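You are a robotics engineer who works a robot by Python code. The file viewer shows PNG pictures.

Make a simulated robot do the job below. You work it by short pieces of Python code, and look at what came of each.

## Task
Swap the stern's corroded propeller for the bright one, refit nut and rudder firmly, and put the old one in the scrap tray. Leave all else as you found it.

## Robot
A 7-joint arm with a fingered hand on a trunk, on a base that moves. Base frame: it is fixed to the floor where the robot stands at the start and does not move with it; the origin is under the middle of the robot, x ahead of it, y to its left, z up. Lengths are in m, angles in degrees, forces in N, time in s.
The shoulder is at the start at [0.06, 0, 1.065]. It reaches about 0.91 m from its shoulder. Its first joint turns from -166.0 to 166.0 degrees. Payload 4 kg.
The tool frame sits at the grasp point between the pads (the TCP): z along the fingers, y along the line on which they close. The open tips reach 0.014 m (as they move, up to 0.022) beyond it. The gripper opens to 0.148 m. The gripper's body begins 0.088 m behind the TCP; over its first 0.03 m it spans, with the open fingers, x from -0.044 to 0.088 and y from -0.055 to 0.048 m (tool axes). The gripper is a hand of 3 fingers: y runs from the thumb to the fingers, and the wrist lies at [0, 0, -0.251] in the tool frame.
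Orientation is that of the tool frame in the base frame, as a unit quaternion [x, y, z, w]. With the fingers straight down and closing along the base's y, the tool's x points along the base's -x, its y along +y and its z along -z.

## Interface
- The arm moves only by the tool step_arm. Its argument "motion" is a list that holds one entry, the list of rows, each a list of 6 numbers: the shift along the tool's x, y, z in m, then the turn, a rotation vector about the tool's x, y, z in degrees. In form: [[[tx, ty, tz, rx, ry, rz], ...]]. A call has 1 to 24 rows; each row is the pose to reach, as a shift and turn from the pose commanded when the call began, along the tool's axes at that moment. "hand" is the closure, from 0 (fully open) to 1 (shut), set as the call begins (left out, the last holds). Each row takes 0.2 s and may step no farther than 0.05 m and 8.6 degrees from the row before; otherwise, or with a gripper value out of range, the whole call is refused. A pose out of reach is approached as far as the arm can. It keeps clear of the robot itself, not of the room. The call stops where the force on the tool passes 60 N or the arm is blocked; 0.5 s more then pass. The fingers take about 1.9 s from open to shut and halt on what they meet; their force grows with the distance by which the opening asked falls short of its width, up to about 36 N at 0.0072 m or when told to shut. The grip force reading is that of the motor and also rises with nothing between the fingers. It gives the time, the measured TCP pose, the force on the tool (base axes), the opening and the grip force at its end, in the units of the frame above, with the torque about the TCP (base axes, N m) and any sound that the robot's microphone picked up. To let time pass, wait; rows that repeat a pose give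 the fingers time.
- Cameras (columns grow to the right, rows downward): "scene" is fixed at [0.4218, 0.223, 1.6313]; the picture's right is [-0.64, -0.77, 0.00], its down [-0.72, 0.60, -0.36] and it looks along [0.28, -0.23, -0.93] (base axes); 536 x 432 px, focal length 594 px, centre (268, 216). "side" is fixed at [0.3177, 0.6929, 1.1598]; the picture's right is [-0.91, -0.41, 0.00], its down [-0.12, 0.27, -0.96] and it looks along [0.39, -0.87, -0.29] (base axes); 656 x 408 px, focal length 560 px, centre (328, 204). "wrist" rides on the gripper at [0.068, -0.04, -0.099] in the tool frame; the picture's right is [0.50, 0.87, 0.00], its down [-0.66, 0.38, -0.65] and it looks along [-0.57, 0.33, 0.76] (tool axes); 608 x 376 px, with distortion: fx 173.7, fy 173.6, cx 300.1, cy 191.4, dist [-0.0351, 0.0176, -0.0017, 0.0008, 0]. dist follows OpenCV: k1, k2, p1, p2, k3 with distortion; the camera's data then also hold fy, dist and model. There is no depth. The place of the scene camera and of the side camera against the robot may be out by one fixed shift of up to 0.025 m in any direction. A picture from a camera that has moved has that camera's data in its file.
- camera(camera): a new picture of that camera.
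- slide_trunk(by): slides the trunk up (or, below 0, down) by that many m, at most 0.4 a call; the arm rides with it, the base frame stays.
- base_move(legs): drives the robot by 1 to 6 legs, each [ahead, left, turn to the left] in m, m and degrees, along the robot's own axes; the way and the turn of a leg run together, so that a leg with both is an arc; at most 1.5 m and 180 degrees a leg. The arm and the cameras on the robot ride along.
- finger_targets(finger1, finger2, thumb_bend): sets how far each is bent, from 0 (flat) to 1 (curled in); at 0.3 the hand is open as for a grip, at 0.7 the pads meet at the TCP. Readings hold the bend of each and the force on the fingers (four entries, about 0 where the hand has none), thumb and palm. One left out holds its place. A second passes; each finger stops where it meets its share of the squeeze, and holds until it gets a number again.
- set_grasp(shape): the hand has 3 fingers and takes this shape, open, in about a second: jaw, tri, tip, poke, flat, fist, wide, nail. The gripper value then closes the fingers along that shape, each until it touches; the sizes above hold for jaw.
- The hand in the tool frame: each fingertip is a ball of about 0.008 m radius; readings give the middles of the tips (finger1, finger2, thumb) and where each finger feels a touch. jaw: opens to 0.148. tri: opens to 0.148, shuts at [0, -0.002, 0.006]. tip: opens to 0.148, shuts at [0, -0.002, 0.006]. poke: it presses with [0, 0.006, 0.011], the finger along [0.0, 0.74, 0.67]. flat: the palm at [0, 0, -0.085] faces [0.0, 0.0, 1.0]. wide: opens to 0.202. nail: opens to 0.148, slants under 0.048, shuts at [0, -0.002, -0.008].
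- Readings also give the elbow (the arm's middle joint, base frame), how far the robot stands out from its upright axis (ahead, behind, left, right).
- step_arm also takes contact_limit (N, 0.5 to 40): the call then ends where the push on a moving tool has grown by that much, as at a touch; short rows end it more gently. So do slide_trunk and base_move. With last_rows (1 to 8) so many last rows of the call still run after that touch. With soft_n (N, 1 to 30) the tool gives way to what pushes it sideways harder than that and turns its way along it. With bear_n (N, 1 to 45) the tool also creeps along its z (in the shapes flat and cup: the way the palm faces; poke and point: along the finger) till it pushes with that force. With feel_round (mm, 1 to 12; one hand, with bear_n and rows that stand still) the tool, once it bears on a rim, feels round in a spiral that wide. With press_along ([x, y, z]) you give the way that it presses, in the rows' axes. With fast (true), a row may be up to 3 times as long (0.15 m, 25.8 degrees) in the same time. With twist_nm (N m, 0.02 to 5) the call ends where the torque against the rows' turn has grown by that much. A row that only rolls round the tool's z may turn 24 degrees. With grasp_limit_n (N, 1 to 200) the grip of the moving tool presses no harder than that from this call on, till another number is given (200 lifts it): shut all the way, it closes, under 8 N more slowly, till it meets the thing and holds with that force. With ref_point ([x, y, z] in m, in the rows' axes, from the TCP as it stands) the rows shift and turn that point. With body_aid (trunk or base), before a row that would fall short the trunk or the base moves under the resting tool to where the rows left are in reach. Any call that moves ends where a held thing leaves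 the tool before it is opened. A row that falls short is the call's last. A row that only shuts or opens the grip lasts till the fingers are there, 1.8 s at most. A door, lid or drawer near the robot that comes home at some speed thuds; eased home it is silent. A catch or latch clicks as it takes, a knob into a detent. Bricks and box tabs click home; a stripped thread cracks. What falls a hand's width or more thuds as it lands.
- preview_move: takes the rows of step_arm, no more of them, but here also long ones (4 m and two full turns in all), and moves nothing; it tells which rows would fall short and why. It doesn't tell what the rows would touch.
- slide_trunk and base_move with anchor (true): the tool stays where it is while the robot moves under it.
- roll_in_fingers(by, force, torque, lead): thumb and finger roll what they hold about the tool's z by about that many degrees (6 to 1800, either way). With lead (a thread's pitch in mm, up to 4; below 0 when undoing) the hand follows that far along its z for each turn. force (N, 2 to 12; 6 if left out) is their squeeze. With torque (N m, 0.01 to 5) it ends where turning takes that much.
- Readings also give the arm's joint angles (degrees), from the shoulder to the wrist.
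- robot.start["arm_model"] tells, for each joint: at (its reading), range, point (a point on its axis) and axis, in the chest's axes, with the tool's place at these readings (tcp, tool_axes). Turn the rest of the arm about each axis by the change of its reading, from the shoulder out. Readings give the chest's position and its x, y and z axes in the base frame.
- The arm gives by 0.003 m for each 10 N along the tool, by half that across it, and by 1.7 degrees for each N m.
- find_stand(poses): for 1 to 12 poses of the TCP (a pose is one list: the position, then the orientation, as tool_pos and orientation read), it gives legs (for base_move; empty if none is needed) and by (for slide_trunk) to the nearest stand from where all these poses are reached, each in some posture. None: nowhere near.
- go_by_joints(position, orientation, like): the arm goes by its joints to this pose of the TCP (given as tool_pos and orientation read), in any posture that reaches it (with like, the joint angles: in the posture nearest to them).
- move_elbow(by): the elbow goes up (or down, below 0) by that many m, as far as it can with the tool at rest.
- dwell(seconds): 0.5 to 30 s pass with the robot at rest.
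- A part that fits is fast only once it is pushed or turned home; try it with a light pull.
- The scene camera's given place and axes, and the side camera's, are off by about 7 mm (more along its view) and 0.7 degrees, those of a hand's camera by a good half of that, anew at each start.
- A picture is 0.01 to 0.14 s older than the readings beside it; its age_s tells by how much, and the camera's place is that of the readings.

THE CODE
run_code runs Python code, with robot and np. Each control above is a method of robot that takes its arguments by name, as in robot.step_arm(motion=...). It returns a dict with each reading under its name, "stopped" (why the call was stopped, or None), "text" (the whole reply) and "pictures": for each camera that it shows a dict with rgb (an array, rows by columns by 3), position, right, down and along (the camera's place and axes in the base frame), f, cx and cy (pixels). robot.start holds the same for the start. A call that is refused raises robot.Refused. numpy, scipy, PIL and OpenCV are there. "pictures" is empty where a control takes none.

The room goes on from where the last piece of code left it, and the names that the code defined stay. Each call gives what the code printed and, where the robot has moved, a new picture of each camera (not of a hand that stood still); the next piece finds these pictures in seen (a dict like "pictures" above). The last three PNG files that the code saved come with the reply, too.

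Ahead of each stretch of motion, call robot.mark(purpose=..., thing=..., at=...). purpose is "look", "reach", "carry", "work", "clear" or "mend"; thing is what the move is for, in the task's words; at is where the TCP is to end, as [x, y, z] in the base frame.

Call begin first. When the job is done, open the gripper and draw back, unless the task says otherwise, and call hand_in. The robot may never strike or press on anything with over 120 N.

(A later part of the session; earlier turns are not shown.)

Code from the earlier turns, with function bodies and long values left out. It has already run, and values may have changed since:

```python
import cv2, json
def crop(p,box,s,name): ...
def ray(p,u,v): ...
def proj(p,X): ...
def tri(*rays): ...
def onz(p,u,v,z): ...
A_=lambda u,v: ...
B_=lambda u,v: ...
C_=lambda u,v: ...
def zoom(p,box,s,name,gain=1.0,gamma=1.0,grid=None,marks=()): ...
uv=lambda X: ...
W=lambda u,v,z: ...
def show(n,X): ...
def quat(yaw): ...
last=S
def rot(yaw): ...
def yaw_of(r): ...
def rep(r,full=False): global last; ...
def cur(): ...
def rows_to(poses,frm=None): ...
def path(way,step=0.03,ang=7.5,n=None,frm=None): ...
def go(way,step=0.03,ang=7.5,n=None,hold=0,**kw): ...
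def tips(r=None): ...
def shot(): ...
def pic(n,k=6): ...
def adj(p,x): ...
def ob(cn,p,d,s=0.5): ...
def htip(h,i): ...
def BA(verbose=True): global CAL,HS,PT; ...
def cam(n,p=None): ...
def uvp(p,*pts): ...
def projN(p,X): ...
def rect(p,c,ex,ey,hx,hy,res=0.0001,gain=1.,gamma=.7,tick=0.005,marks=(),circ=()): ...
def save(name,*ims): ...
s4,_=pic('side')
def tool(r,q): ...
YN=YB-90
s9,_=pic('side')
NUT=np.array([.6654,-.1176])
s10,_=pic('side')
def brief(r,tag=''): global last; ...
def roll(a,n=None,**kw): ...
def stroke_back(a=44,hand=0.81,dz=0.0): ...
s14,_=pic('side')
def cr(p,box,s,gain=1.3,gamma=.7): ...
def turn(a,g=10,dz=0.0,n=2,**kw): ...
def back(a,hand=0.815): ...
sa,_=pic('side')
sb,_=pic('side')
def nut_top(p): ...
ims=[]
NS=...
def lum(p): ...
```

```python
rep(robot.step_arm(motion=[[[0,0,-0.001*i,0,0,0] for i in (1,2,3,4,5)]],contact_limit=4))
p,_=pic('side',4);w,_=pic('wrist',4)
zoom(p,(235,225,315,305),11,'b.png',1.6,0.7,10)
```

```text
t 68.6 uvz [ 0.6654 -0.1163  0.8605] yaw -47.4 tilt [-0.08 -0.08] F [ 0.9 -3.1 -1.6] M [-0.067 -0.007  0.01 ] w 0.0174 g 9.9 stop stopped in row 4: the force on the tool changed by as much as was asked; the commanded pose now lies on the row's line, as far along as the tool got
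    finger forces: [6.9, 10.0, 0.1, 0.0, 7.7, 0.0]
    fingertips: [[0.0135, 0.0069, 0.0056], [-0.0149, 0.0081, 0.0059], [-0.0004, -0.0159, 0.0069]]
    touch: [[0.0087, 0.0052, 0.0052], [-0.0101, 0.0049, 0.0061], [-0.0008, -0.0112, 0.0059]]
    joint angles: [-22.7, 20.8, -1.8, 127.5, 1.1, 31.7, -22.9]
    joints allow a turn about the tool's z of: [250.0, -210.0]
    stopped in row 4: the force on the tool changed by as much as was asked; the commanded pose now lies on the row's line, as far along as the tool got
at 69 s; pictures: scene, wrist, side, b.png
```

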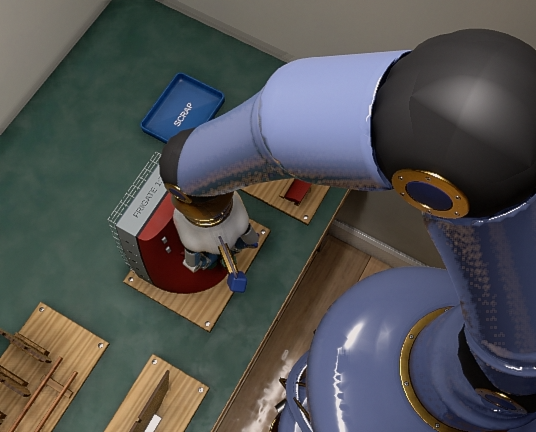

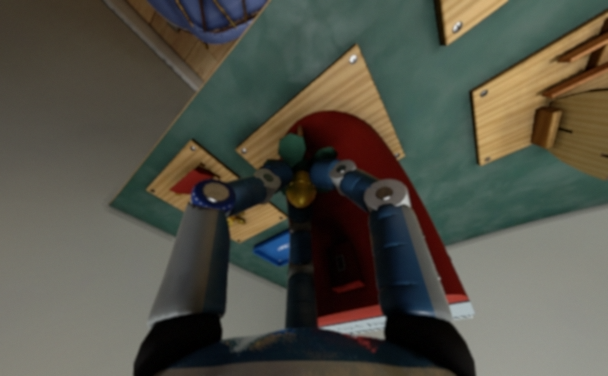

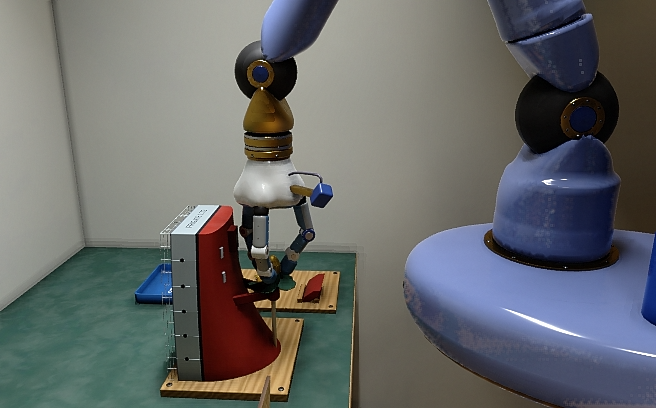

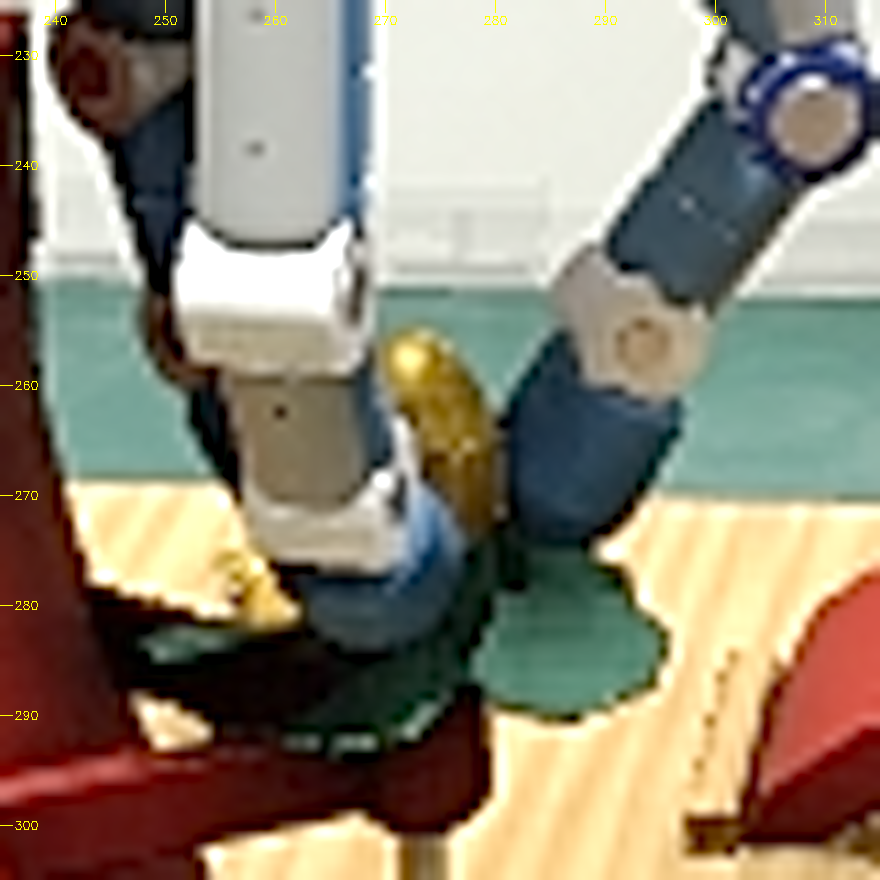

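```python
def nut_h(p):
    L=lum(p); col=L[245:280,270:275].mean(1)
    j=20+int(np.argmin(np.diff(col[20:])))   # bottom edge
    hi=col[j-2:j].mean(); lo=col[j+2:j+4].mean()
    return round(245+j-1+np.clip((col[j-1:j+3]-lo)/(hi-lo),0,1).sum(),2)
print([nut_h(p) for p in [s4,s9,s10,s14]+ims])
def turn2(a,dz,g=10,n=2,**kw):
    return robot.step_arm(motion=[[[0]*6]+[[0,0,dz*(i+1)/n,0,0,a*(i+1)/n] for i in range(n)]],hand=1.0,grasp_limit_n=g,**kw)
def back2(a,dz,hand=0.815):
    return robot.step_arm(motion=[[[0]*6,[0,0,dz/2,0,0,a/2],[0,0,dz,0,0,a]]],hand=hand)
print(robot.preview_move(motion=[[[0,0,0.001,0,0,22],[0,0,0.002,0,0,44]]])['text'])
HIST=[]
def undo(nmax,zbase):
    global NS
    for k in range(nmax):
        dz=float(np.clip(last['tool_pos'][2]-zbase,-0.002,0.002)) if k==0 else 0.0019
        brief(back2(44,dz),'back')
        p,_=pic('side',3); HIST.append((NS,p)); print('   strokes',NS,'nut bottom row',nut_h(p))
        r=brief(turn2(-44,-0.002),'turn');NS+=1
        if r['stopped'] or 'heard' in r['text'] or r['ft_force'][2]>-0.9: break
undo(6,0.8605)
save('c.png',*[cr(p,(260,245,286,286),8) for n,p in HIST[-6:]])
```

```text
[np.float64(267.0), np.float64(267.34), np.float64(267.39), np.float64(267.0), np.float64(275.64), np.float64(275.62), np.float64(275.63), np.float64(266.73)]
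every row is in reach
fingertips at the last pose, as now bent (base frame): [[0.671, 0.138, 0.853], [0.671, 0.109, 0.852], [0.648, 0.125, 0.852]]
back t 70.6 [ 0.6645 -0.1165  0.8611] yaw -91.4 F [ 0.4 -0.  -0.2] Mz -0.01 w 0.0267 ff [0.0, 0.0, 0.0] []
   strokes 6 nut bottom row 275.62
turn t 72.3 [ 0.665  -0.1163  0.8613] yaw -47.0 F [-1. -1. -3.] Mz -0.04 w 0.0168 ff [7.4, 9.1, 7.7] []
back t 74.5 [ 0.6658 -0.1167  0.861 ] yaw -91.3 F [ 1.2 -0.5 -0.1] Mz 0.0 w 0.0277 ff [0.0, 0.0, 0.1] []
   strokes 7 nut bottom row 265.61
turn t 76.4 [ 0.6663 -0.1169  0.8613] yaw -47.3 F [-0.2 -1.5 -4.6] Mz -0.04 w 0.0178 ff [7.0, 8.5, 6.7] []
back t 78.7 [ 0.6657 -0.1166  0.8602] yaw -91.5 F [-0.4  0.1 -0.7] Mz 0.01 w 0.0275 ff [0.1, 0.0, 0.0] []
   strokes 8 nut bottom row 275.85
turn t 80.2 [ 0.6664 -0.1169  0.8613] yaw -47.4 F [ 0.  -0.4 -6. ] Mz 0.01 w 0.0179 ff [8.2, 8.8, 7.3] []
back t 82.5 [ 0.6662 -0.1155  0.86  ] yaw -91.7 F [0.9 0.2 0.5] Mz -0.02 w 0.0257 ff [0.0, 0.0, 0.0] []
   strokes 9 nut bottom row 266.73
turn t 84.2 [ 0.666  -0.1159  0.8602] yaw -47.3 F [-0.6 -0.6 -1.7] Mz -0.02 w 0.0157 ff [8.1, 9.8, 8.6] []
back t 85.8 [ 0.6656 -0.1181  0.86  ] yaw -91.5 F [ 0.4  0.  -0.1] Mz 0.01 w 0.0275 ff [0.0, 0.0, 0.1] []
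   strokes 10 nut bottom row 275.5
turn t 87.5 [ 0.6663 -0.1182  0.8612] yaw -47.0 F [ 0.8  0.  -3. ] Mz -0.05 w 0.0181 ff [6.7, 7.9, 6.6] []
back t 89.8 [ 0.6659 -0.1178  0.8612] yaw -91.4 F [-1.5  0.   0.1] Mz 0.01 w 0.027 ff [0.0, 0.0, 0.1] []
   strokes 11 nut bottom row 275.6
turn t 91.5 [ 0.6658 -0.1184  0.8611] yaw -47.3 F [-0.8 -0.4 -5.1] Mz -0.02 w 0.018 ff [7.7, 8.8, 7.6] []
at 91 s; pictures: scene, wrist, side, c.png
```

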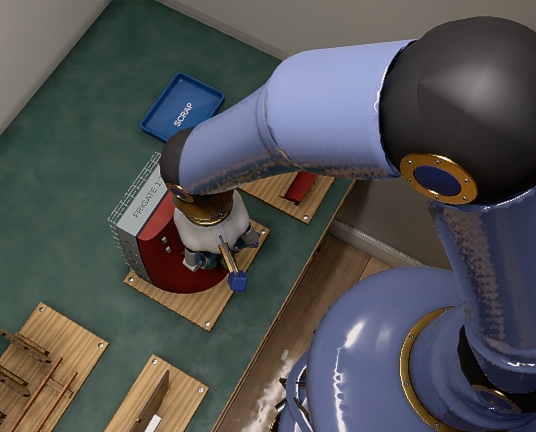

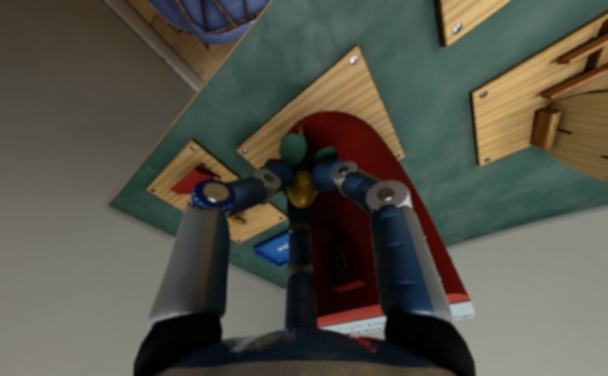

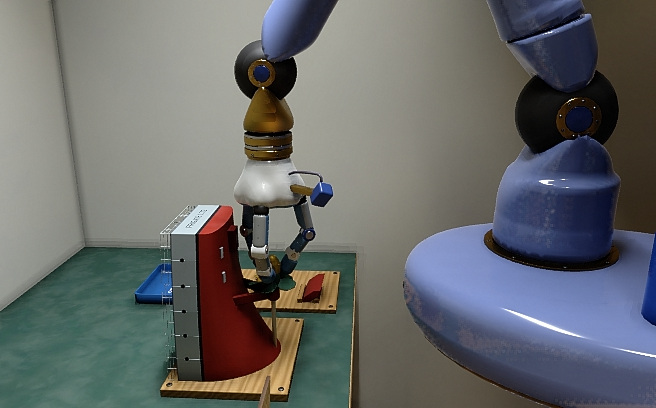

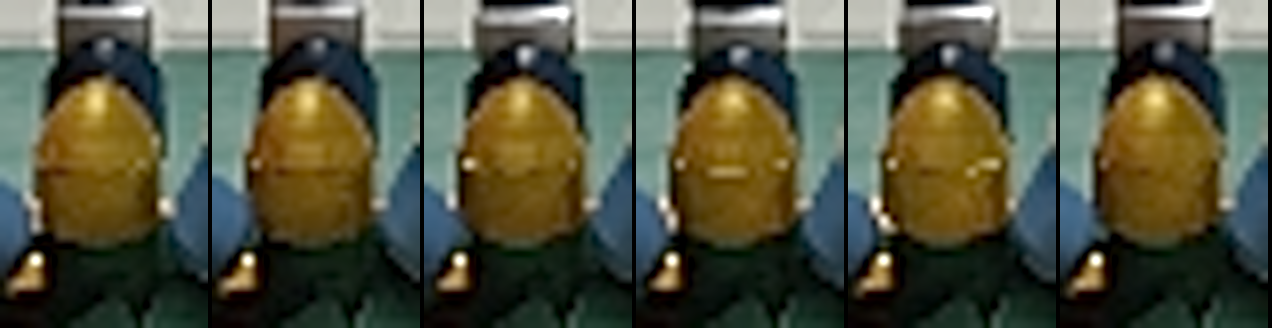

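```python
def nut_h(p):
    L=lum(p); col=L[243:262,271:274].mean(1)
    a=np.asarray(p['rgb'],float)[243:262,271:274].mean(1); g=a[:,0]-a[:,2]
    j=int(np.argmax(g>25)); lo=col[j-3:j-1].mean(); hi=col[j+1]
    return round(243+j+1-float(np.clip((col[j-1:j+1]-lo)/(hi-lo),0,1).sum()),2)
print([nut_h(p) for p in ims+[p for n,p in HIST]])
def undo(nmax):
    global NS
    for k in range(nmax):
        brief(back2(44,0.00188),'back')
        p,_=pic('side',3); HIST.append((NS,p)); print('   strokes',NS,'nut top row',nut_h(p))
        r=brief(turn2(-44,-0.002),'turn');NS+=1
        if r['stopped'] or 'heard' in r['text'] or r['ft_force'][2]>-0.9: break
    print(last['joint angles'])
undo(9)
save('c.png',*[cr(p,(260,245,286,286),6) for n,p in HIST[-9:]])
```

```text
[255.47, 255.48, 255.47, 255.42, 255.19, 255.18, 255.38, 255.4, 255.34, 255.0]
back t 93.8 [ 0.6642 -0.1169  0.8605] yaw -91.5 F [-1.  -0.4  0.4] Mz 0.01 w 0.027 ff [0.1, 0.0, 0.1] []
   strokes 12 nut top row 255.0
turn t 95.4 [ 0.665  -0.1175  0.8616] yaw -47.3 F [ 1.   0.9 -4.2] Mz 0.0 w 0.0186 ff [7.3, 8.6, 6.9] []
back t 97.9 [ 0.6645 -0.1174  0.8617] yaw -91.8 F [ 0.8 -0.7  0.2] Mz 0.02 w 0.0274 ff [0.1, 0.0, 0.1] []
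   strokes 13 nut top row 254.73
turn t 99.6 [ 0.6649 -0.1175  0.8621] yaw -47.3 F [ 0.3 -0.  -2.1] Mz -0.04 w 0.0182 ff [7.8, 8.4, 7.1] []
back t 101.2 [ 0.6644 -0.1174  0.8609] yaw -91.5 F [ 0.4 -0.   0. ] Mz -0.01 w 0.0281 ff [0.0, 0.0, 0.0] []
   strokes 14 nut top row 254.77
turn t 102.7 [ 0.6658 -0.1176  0.864 ] yaw -47.0 F [ 0.3 -0.6 -4.4] Mz -0.02 w 0.0178 ff [7.4, 8.7, 7.1] []
back t 104.8 [ 0.6661 -0.1174  0.8638] yaw -91.6 F [-0.4 -0.2 -0.3] Mz 0.01 w 0.0282 ff [0.0, 0.0, 0.0] []
   strokes 15 nut top row 254.63
turn t 106.3 [ 0.666  -0.1172  0.8642] yaw -47.2 F [ 0.9 -2.4 -3.5] Mz -0.04 w 0.0173 ff [8.1, 10.7, 7.4] []
back t 108.2 [ 0.6647 -0.1173  0.8619] yaw -91.5 F [-0.5 -0.   0.1] Mz -0.01 w 0.0277 ff [0.0, 0.1, 0.0] []
   strokes 16 nut top row 254.55
turn t 109.9 [ 0.6672 -0.1163  0.8622] yaw -47.0 F [-0.6 -0.7 -2.9] Mz -0.04 w 0.0184 ff [7.4, 8.3, 6.6] []
back t 111.8 [ 0.6669 -0.1162  0.8621] yaw -91.5 F [0.5 1.3 0.1] Mz -0.02 w 0.0265 ff [0.1, 0.0, 0.0] []
   strokes 17 nut top row 254.28
turn t 113.5 [ 0.6668 -0.1164  0.8624] yaw -47.3 F [ 0.6  0.3 -2.2] Mz -0.03 w 0.0176 ff [8.5, 8.7, 7.2] []
back t 115.4 [ 0.6643 -0.117   0.8627] yaw -91.5 F [-0.5  0.1  0.2] Mz -0.02 w 0.0273 ff [0.0, 0.0, 0.0] []
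   strokes 18 nut top row 254.28
turn t 117.0 [ 0.6646 -0.1177  0.8632] yaw -47.3 F [-0.8 -0.8 -2.4] Mz -0.02 w 0.0177 ff [8.0, 8.6, 7.5] []
back t 118.9 [ 0.6648 -0.1176  0.8619] yaw -91.3 F [-0.4 -0.2  0.9] Mz 0.04 w 0.0273 ff [0.0, 0.0, 0.0] []
   strokes 19 nut top row 254.07
turn t 120.5 [ 0.6651 -0.1175  0.8614] yaw -47.4 F [-0.7 -2.2 -3.4] Mz -0.01 w 0.0176 ff [8.0, 8.4, 8.8] []
back t 122.4 [ 0.6638 -0.1173  0.8613] yaw -91.6 F [ 0.6 -0.3  0.8] Mz 0.05 w 0.0256 ff [0.1, 0.0, 0.0] []
   strokes 20 nut top row 254.04
turn t 124.2 [ 0.6648 -0.1175  0.8618] yaw -47.1 F [ 1.1 -1.6 -3.5] Mz -0.05 w 0.0161 ff [7.8, 9.5, 8.4] []
[-16.2, 20.6, 5.4, 127.6, -3.6, 31.9, -18.9]
at 124 s; pictures: scene, wrist, side, c.png
```

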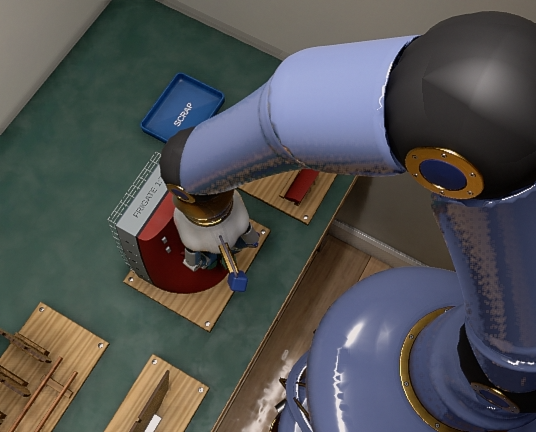

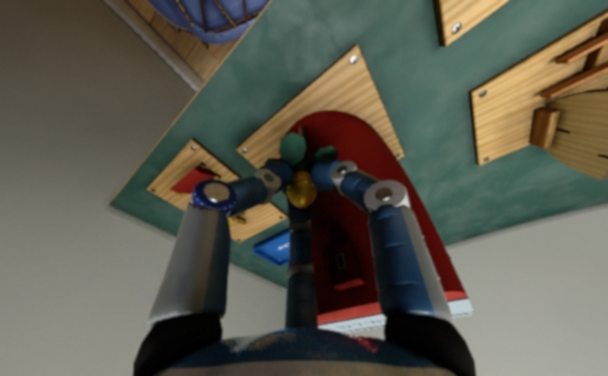

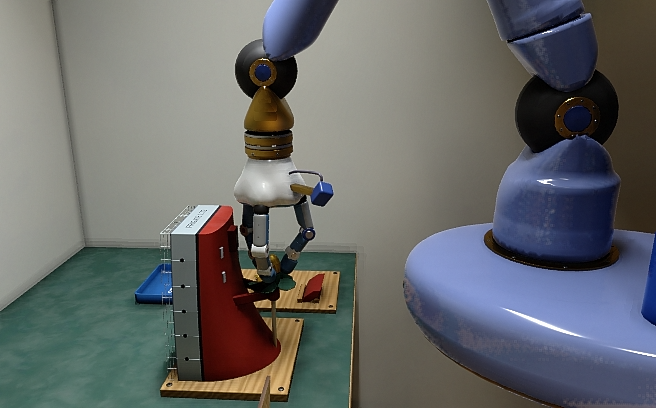

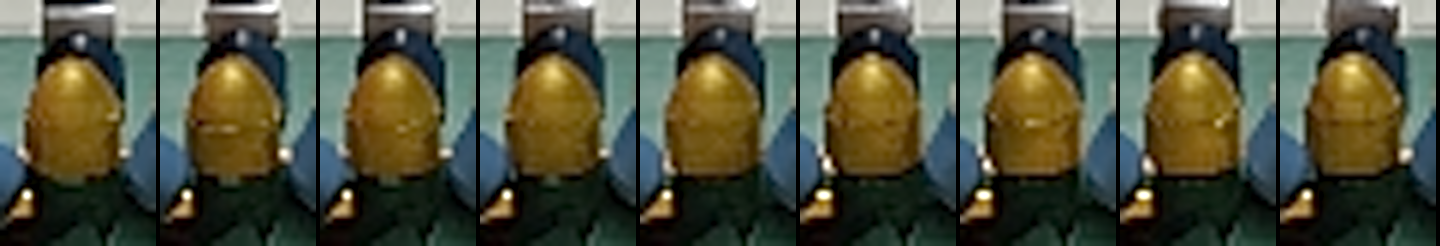

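```python
def undo(nmax):
    global NS
    for k in range(nmax):
        brief(back2(44,0.00183),'back')
        p,_=pic('side',3); HIST.append((NS,p)); print('   strokes',NS,'nut top row',nut_h(p))
        r=brief(turn2(-44,-0.002),'turn');NS+=1
        if r['stopped'] or 'heard' in r['text'] or r['ft_force'][2]>-0.9: break
    print(last['joint angles'])
undo(10)
save('c.png',*[cr(p,(260,245,286,286),6) for n,p in HIST[-9:]])
```

```text
back t 126.5 [ 0.6651 -0.1173  0.8615] yaw -91.5 F [ 0.7 -0.1  0.3] Mz -0.02 w 0.0265 ff [0.0, 0.0, 0.0] []
   strokes 21 nut top row 253.89
turn t 128.2 [ 0.6652 -0.1171  0.8617] yaw -47.0 F [-0.4  1.1 -2.2] Mz -0.01 w 0.0175 ff [8.4, 7.8, 8.3] []
back t 130.1 [ 0.667  -0.117   0.8612] yaw -91.3 F [-0.9  0.7 -0.2] Mz -0.01 w 0.028 ff [0.0, 0.0, 0.0] []
   strokes 22 nut top row 254.06
turn t 131.8 [ 0.6669 -0.1173  0.8612] yaw -47.3 F [ 0.2  0.3 -2. ] Mz -0.03 w 0.0181 ff [7.2, 8.4, 6.9] []
back t 133.6 [ 0.6652 -0.1176  0.8635] yaw -91.6 F [ 0.1  0.1 -0.4] Mz 0.03 w 0.0273 ff [0.0, 0.0, 0.1] []
   strokes 23 nut top row 253.97
turn t 135.2 [ 0.6652 -0.118   0.8638] yaw -46.9 F [-0.4 -1.4 -3.3] Mz 0.0 w 0.0177 ff [7.7, 7.5, 6.7] []
back t 137.1 [ 0.6655 -0.1178  0.8633] yaw -91.5 F [-0.   0.2  0.9] Mz 0.0 w 0.0265 ff [0.0, 0.1, 0.0] []
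   strokes 24 nut top row 253.98
turn t 138.8 [ 0.6648 -0.117   0.8625] yaw -47.2 F [-0.2 -0.3 -4. ] Mz -0.02 w 0.0183 ff [8.4, 8.7, 7.6] []
back t 140.9 [ 0.6651 -0.117   0.8621] yaw -91.6 F [-0.1 -1.   0.3] Mz 0.02 w 0.0268 ff [0.0, 0.1, 0.0] []
   strokes 25 nut top row 253.86
turn t 142.5 [ 0.6651 -0.1168  0.8624] yaw -47.0 F [ 3.2 -2.2 -5. ] Mz 0.02 w 0.018 ff [7.8, 9.3, 7.2] []
back t 144.8 [ 0.6647 -0.1169  0.8628] yaw -91.6 F [-1.3  0.  -0.2] Mz -0.02 w 0.0272 ff [0.0, 0.1, 0.0] []
   strokes 26 nut top row 253.6
turn t 146.4 [ 0.6648 -0.1174  0.8643] yaw -47.1 F [ 0.7 -0.4 -4.8] Mz -0.04 w 0.0188 ff [7.5, 7.4, 7.3] []
back t 148.5 [ 0.6651 -0.117   0.8641] yaw -91.5 F [0.2 0.  0.3] Mz -0.02 w 0.0277 ff [0.1, 0.0, 0.0] []
   strokes 27 nut top row 253.61
turn t 150.2 [ 0.6657 -0.1182  0.863 ] yaw -46.9 F [ 0.6 -0.9 -4.3] Mz 0.01 w 0.0193 ff [6.8, 8.2, 7.4] []
back t 152.7 [ 0.6645 -0.1187  0.8646] yaw -91.5 F [-0.4  0.8  0.3] Mz -0.01 w 0.0284 ff [0.0, 0.0, 0.0] []
   strokes 28 nut top row 253.59
turn t 154.4 [ 0.6645 -0.1186  0.8648] yaw -47.4 F [ 0.3 -1.5 -3.5] Mz -0.01 w 0.0185 ff [7.5, 7.5, 6.8] []
back t 156.4 [ 0.6644 -0.1182  0.8642] yaw -91.5 F [ 0.2 -0.5  0.8] Mz -0.01 w 0.0266 ff [0.1, 0.1, 0.0] []
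   strokes 29 nut top row 253.71
turn t 158.2 [ 0.6641 -0.1184  0.8649] yaw -47.2 F [-0.6 -0.7 -3.7] Mz 0.0 w 0.0163 ff [8.7, 9.3, 7.4] []
back t 160.4 [ 0.665  -0.1166  0.8647] yaw -91.3 F [-1.2  0.   0. ] Mz -0.02 w 0.028 ff [0.1, 0.1, 0.1] []
   strokes 30 nut top row 253.5
turn t 162.2 [ 0.6653 -0.1164  0.8651] yaw -47.3 F [ 0.1 -0.  -3.2] Mz -0.01 w 0.0177 ff [8.1, 8.3, 6.8] []
[-13.3, 20.5, 8.7, 127.3, -5.8, 32.6, -16.6]
at 162 s; pictures: scene, wrist, side, c.png
```

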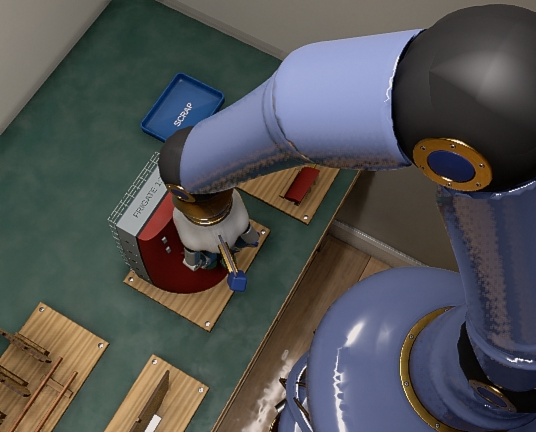

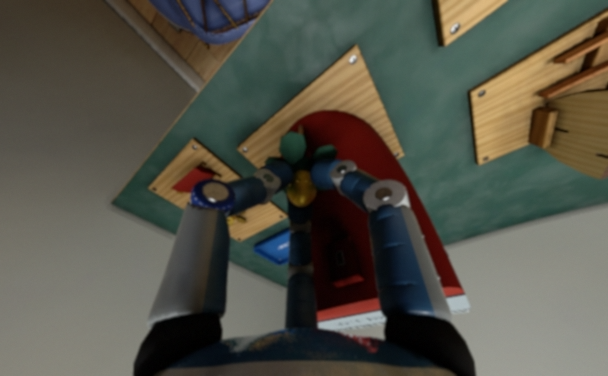

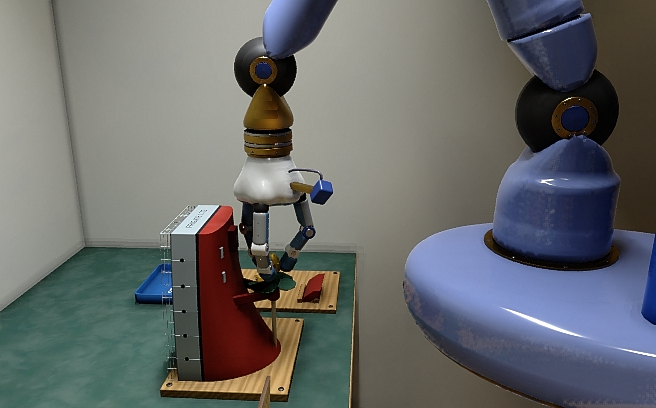

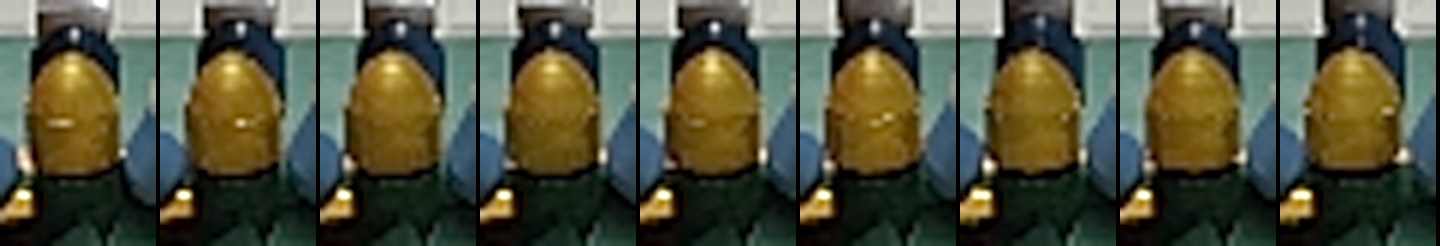

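```python
import time
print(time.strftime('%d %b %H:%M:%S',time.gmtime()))
def undo(nmax):
    global NS
    for k in range(nmax):
        brief(back2(44,0.00192),'back')
        p,_=pic('side',2); HIST.append((NS,p)); print('   strokes',NS,'nut top row',nut_h(p))
        r=brief(turn2(-44,-0.002),'turn');NS+=1
        if r['stopped'] or 'heard' in r['text'] or r['ft_force'][2]>-0.9: break
    print(last['joint angles'])
undo(12)
save('c.png',*[cr(p,(260,245,286,286),6) for n,p in HIST[-9:]])
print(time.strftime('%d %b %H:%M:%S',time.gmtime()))
```

```text
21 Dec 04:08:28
back t 163.8 [ 0.6645 -0.1165  0.8644] yaw -91.6 F [-0.6  0.1 -0.5] Mz 0.0 w 0.0272 ff [0.1, 0.1, 0.0] []
   strokes 31 nut top row 253.42
turn t 165.6 [ 0.6649 -0.1166  0.8646] yaw -47.0 F [-1.1  0.1 -4.6] Mz 0.04 w 0.0178 ff [7.9, 7.2, 7.7] []
back t 168.0 [ 0.6648 -0.1173  0.8644] yaw -91.6 F [-0.5  0.5 -0.3] Mz -0.01 w 0.0265 ff [0.0, 0.1, 0.0] []
   strokes 32 nut top row 253.26
turn t 169.7 [ 0.6648 -0.1161  0.8641] yaw -47.0 F [-0.1 -0.1 -4.3] Mz -0.05 w 0.0178 ff [8.3, 8.8, 7.7] []
back t 172.0 [ 0.6649 -0.1162  0.8646] yaw -91.5 F [-0.1  0.1 -0.5] Mz 0.02 w 0.0266 ff [0.1, 0.1, 0.0] []
   strokes 33 nut top row 253.09
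turn t 173.7 [ 0.6639 -0.1172  0.8652] yaw -47.4 F [-0.1 -1.  -5.5] Mz -0.04 w 0.0184 ff [7.9, 8.3, 7.8] []
back t 175.8 [ 0.6634 -0.1174  0.8642] yaw -91.6 F [-0.1  0.9  0.2] Mz -0.01 w 0.0269 ff [0.0, 0.1, 0.1] []
   strokes 34 nut top row 253.36
turn t 177.5 [ 0.6654 -0.1172  0.8637] yaw -47.0 F [-0.2 -0.7 -6.8] Mz -0.04 w 0.018 ff [7.5, 7.9, 8.0] []
back t 179.9 [ 0.6648 -0.1174  0.8634] yaw -91.5 F [-0.1 -0.2  0.1] Mz 0.01 w 0.0263 ff [0.0, 0.1, 0.0] []
   strokes 35 nut top row 253.33
turn t 181.6 [ 0.6645 -0.118   0.8656] yaw -47.3 F [ 0.2 -0.1 -0.8] Mz -0.01 w 0.0169 ff [9.9, 9.3, 8.1] []
[-12.2, 20.3, 9.8, 127.5, -6.2, 32.5, -16.3]
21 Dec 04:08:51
at 182 s; pictures: scene, wrist, side, c.png
```

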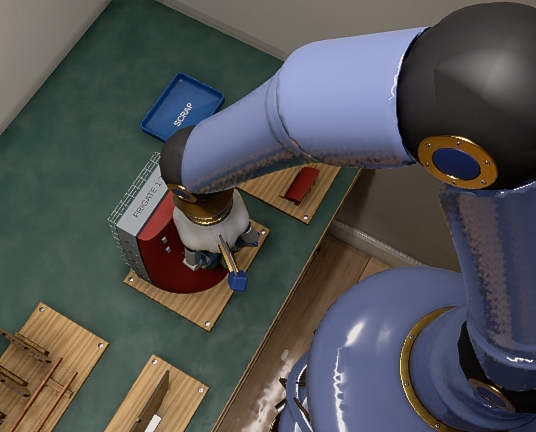

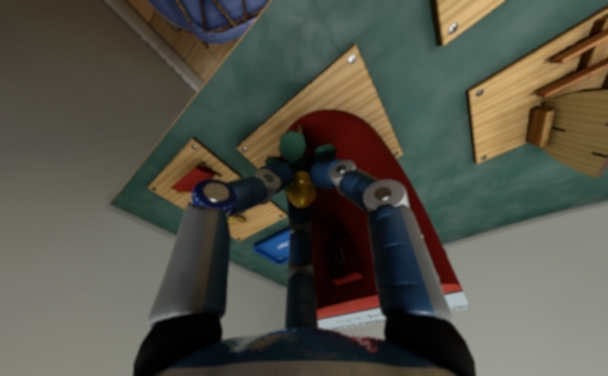

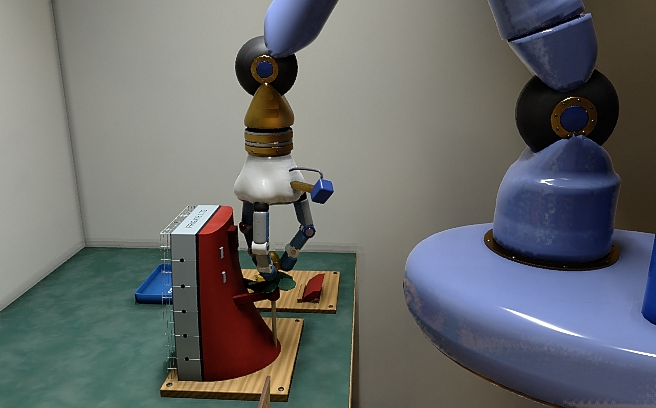

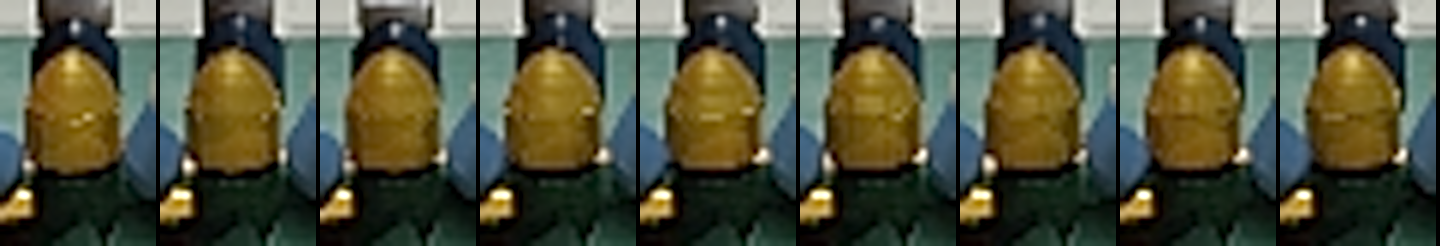

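```python
NUTOFF=last
sN0,_=pic('side');wN0,_=pic('wrist')
robot.mark(purpose='carry',thing='nut',at=list(map(float,W(*NUT,.885))))
rep(robot.step_arm(motion=[[[0,0,-d,0,0,0] for d in (0.002,0.005,0.009,0.014,0.019)]],contact_limit=3))
sN,_=pic('side');wN,_=pic('wrist')
zoom(sN,(235,215,315,305),11,'b.png',1.6,0.7,10)
zoom(wN,(240,120,360,240),7,'a.png',1.8,0.7,10)
```

```text
t 183.0 uvz [ 0.6642 -0.117   0.8857] yaw -47.4 tilt [0.32 0.  ] F [ 0.4  0.9 -1.3] M [-0.026 -0.012  0.   ] w 0.017 g 9.7 stop None
    finger forces: [10.5, 9.8, 0.1, 0.0, 8.0, 0.0]
    fingertips: [[0.0146, 0.0083, 0.006], [-0.0135, 0.0087, 0.0061], [0.0, -0.0146, 0.0056]]
    touch: [[0.0087, 0.0047, 0.0056], [-0.009, 0.0064, 0.0063], [-0.0007, -0.0102, 0.0051]]
    joint angles: [-11.7, 17.4, 10.4, 127.0, -5.3, 35.7, -17.1]
    joints allow a turn about the tool's z of: [250.0, -210.0]
at 183 s; pictures: scene, wrist, side, b.png, a.png
```

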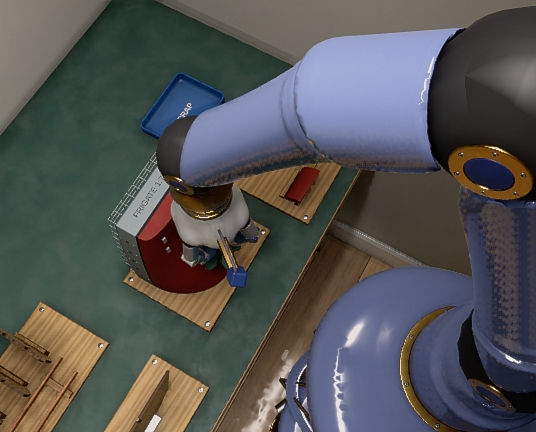

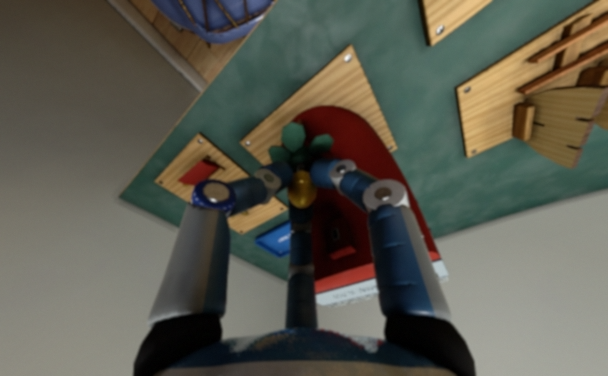

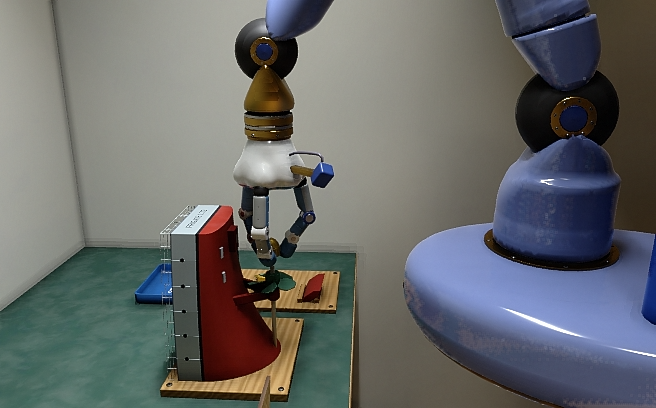

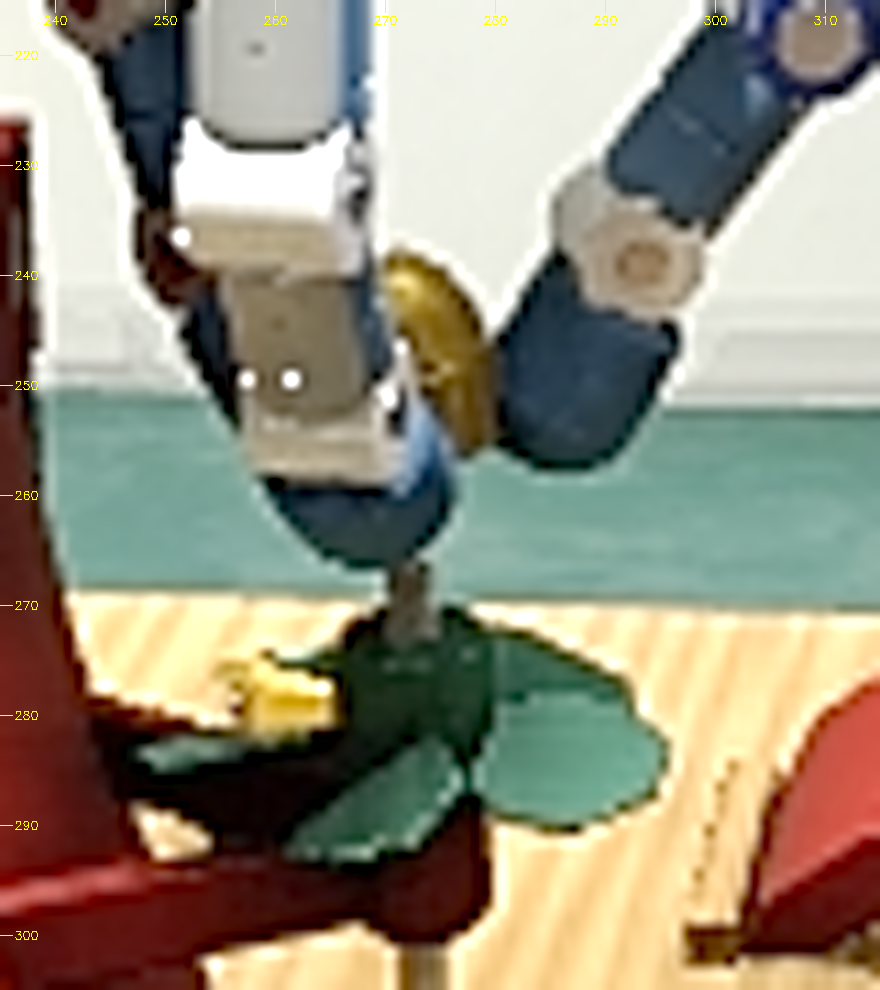

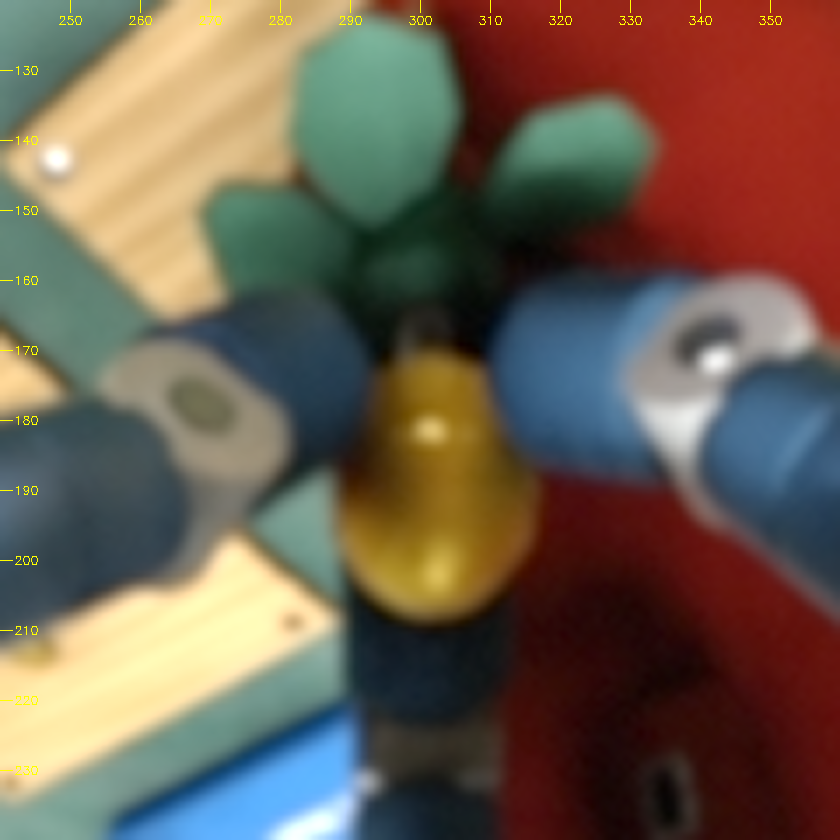

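```python
NUTUP=last
NP=np.array([.765,-.287])
robot.mark(purpose='carry',thing='nut',at=list(map(float,W(*NP,.744))))
r=go([(W(.655,-.15,.905),rot(YN+10)),(W(.675,-.25,.89),rot(YN)),(W(.745,-.285,.82),rot(YN)),(W(*NP,.758),rot(YN))],step=0.028)
w,_=pic('wrist',4); c,_=pic('scene',4); s,_=pic('side',4)
cOld=c;sOld=s
zoom(w,(200,90,400,270),5,'a.png',1.3,0.7,10)
zoom(c,(190,220,250,282),14,'b.png',1.3,0.7,10)
zoom(s,(240,250,305,305),14,'c.png',1.6,0.6,10)
```

```text
t 186.1 uvz [ 0.7655 -0.2868  0.7575] yaw -69.1 tilt [-0.25 -0.04] F [0.2 0.2 0.1] M [-0.011 -0.028  0.   ] w 0.0171 g 10.2 stop None
    finger forces: [10.5, 9.9, 0.1, 0.1, 7.5, 0.1]
    fingertips: [[0.0146, 0.0083, 0.006], [-0.0145, 0.0094, 0.0057], [0.0, -0.0146, 0.0056]]
    touch: [[0.0078, 0.0055, 0.0055], [-0.0097, 0.0063, 0.0059], [-0.0001, -0.0094, 0.0058]]
    joint angles: [0.4, 49.2, 1.4, 97.5, -2.0, 33.5, -19.1]
    joints allow a turn about the tool's z of: [240.0, -200.0]
at 186 s; pictures: scene, wrist, side, a.png, b.png, c.png
```

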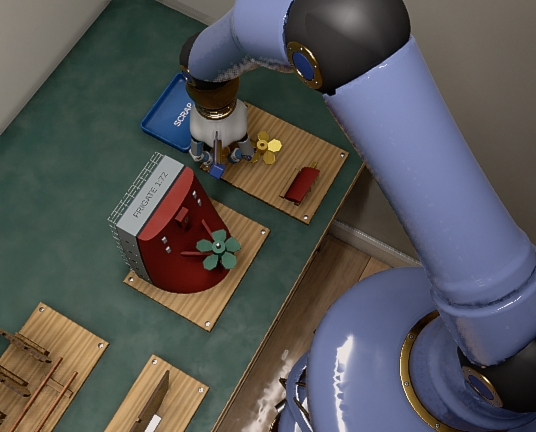

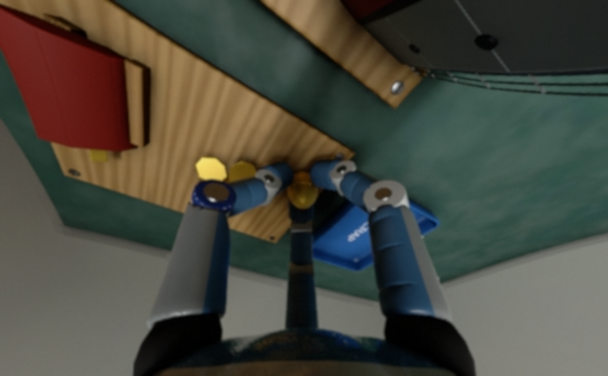

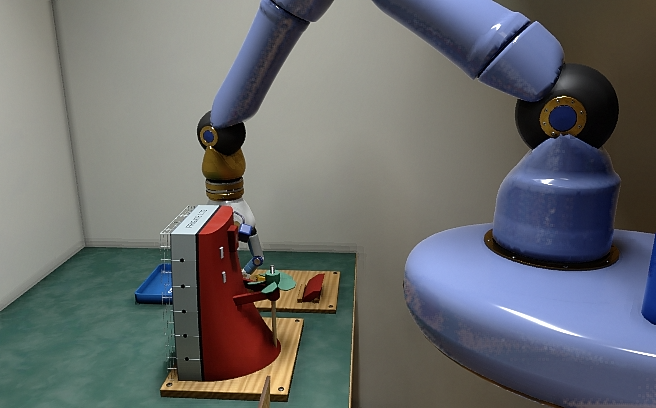

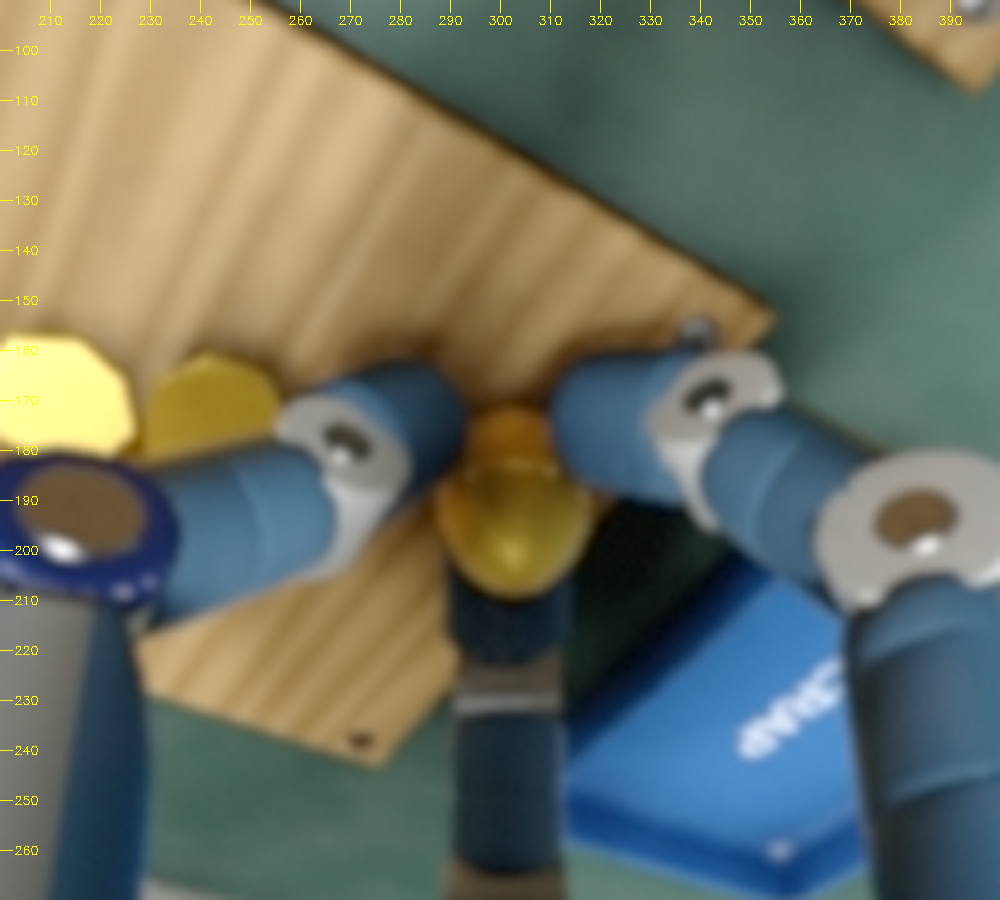

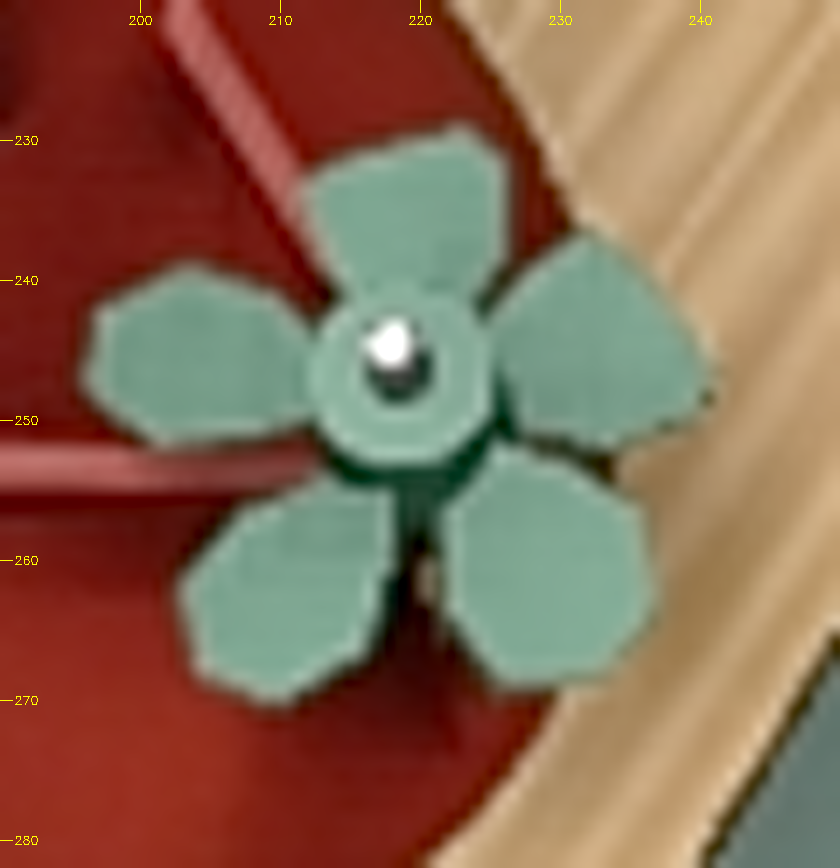

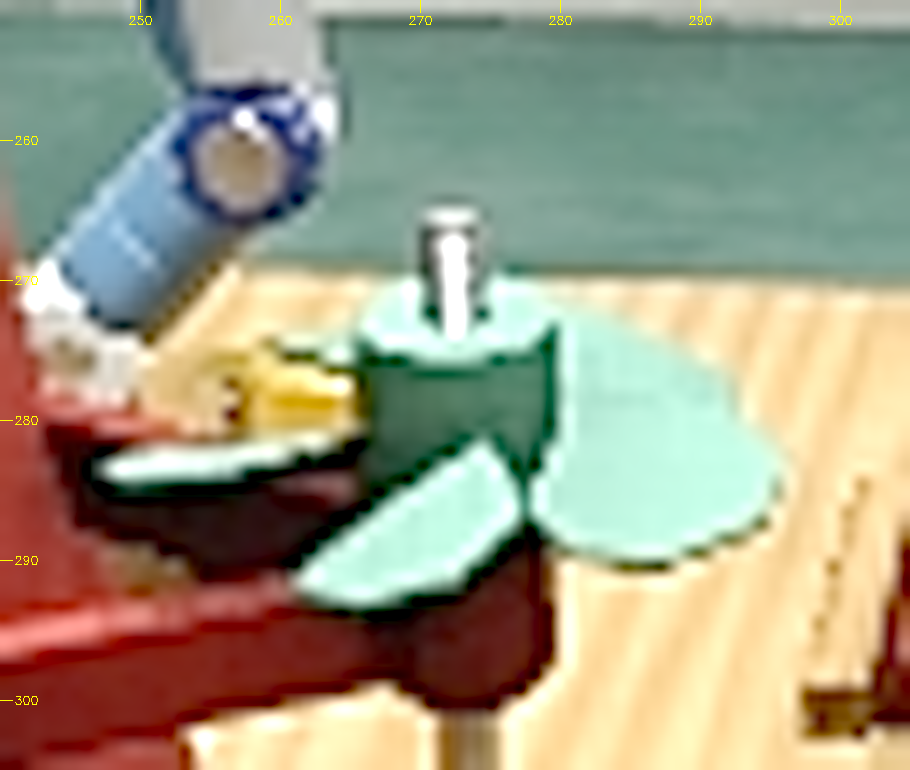

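```python
r=go([(W(*NP,.736),rot(YN))],step=0.003,contact_limit=2)
NUTDOWN=last
wND,_=pic('wrist',4)
if r['stopped'] and r['tool_pos'][2]<0.748:
    robot.mark(purpose='clear',thing='nut',at=list(map(float,W(*NP,.79))))
    rep(robot.step_arm(motion=[[[0]*6]],hand=0.80))
w,_=pic('wrist',4)
save('a.png',cr(wND,(250,130,350,240),6,1.5),cr(w,(250,130,350,240),6,1.5))
```

```text
t 188.0 uvz [ 0.7657 -0.2889  0.7436] yaw -69.5 tilt [-0.25 -0.04] F [ 0.6 -0.7  1.5] M [-0.001 -0.032 -0.05 ] w 0.0176 g 10.5 stop stopped in row 7: the force on the tool changed by as much as was asked; the commanded pose now lies on the row's line, as far along as the tool got
    finger forces: [11.4, 10.9, 0.0, 0.0, 7.6, 0.0]
    fingertips: [[0.0146, 0.0083, 0.006], [-0.0145, 0.0094, 0.0057], [0.0, -0.0146, 0.0056]]
    touch: [[0.0092, 0.0056, 0.0059], [-0.0106, 0.0067, 0.0069], [0.0001, -0.0093, 0.0054]]
    joint angles: [0.4, 51.0, 1.2, 97.3, -1.9, 31.9, -18.8]
    joints allow a turn about the tool's z of: [240.0, -200.0]
    stopped in row 7: the force on the tool changed by as much as was asked; the commanded pose now lies on the row's line, as far along as the tool got
t 189.5 uvz [ 0.7657 -0.2888  0.7436] yaw -69.5 tilt [-0.25 -0.04] F [ 0.4 -0.   0. ] M [-0.005  0.044 -0.02 ] w 0.0307 g 0.1 stop None
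    mean force: [0.03, -0.1, 0.93]
    finger forces: [0.1, 0.0, 0.0, 0.1, 0.5, 0.0]
    fingertips: [[0.021, 0.0123, 0.0056], [-0.0218, 0.013, 0.0055], [0.0003, -0.023, 0.0053]]
    touch: [-, -, [-0.0001, -0.0244, 0.0143]]
    joint angles: [0.4, 51.0, 1.2, 97.2, -1.9, 31.9, -18.8]
    joints allow a turn about the tool's z of: [240.0, -200.0]
at 190 s; pictures: scene, wrist, side, a.png
```

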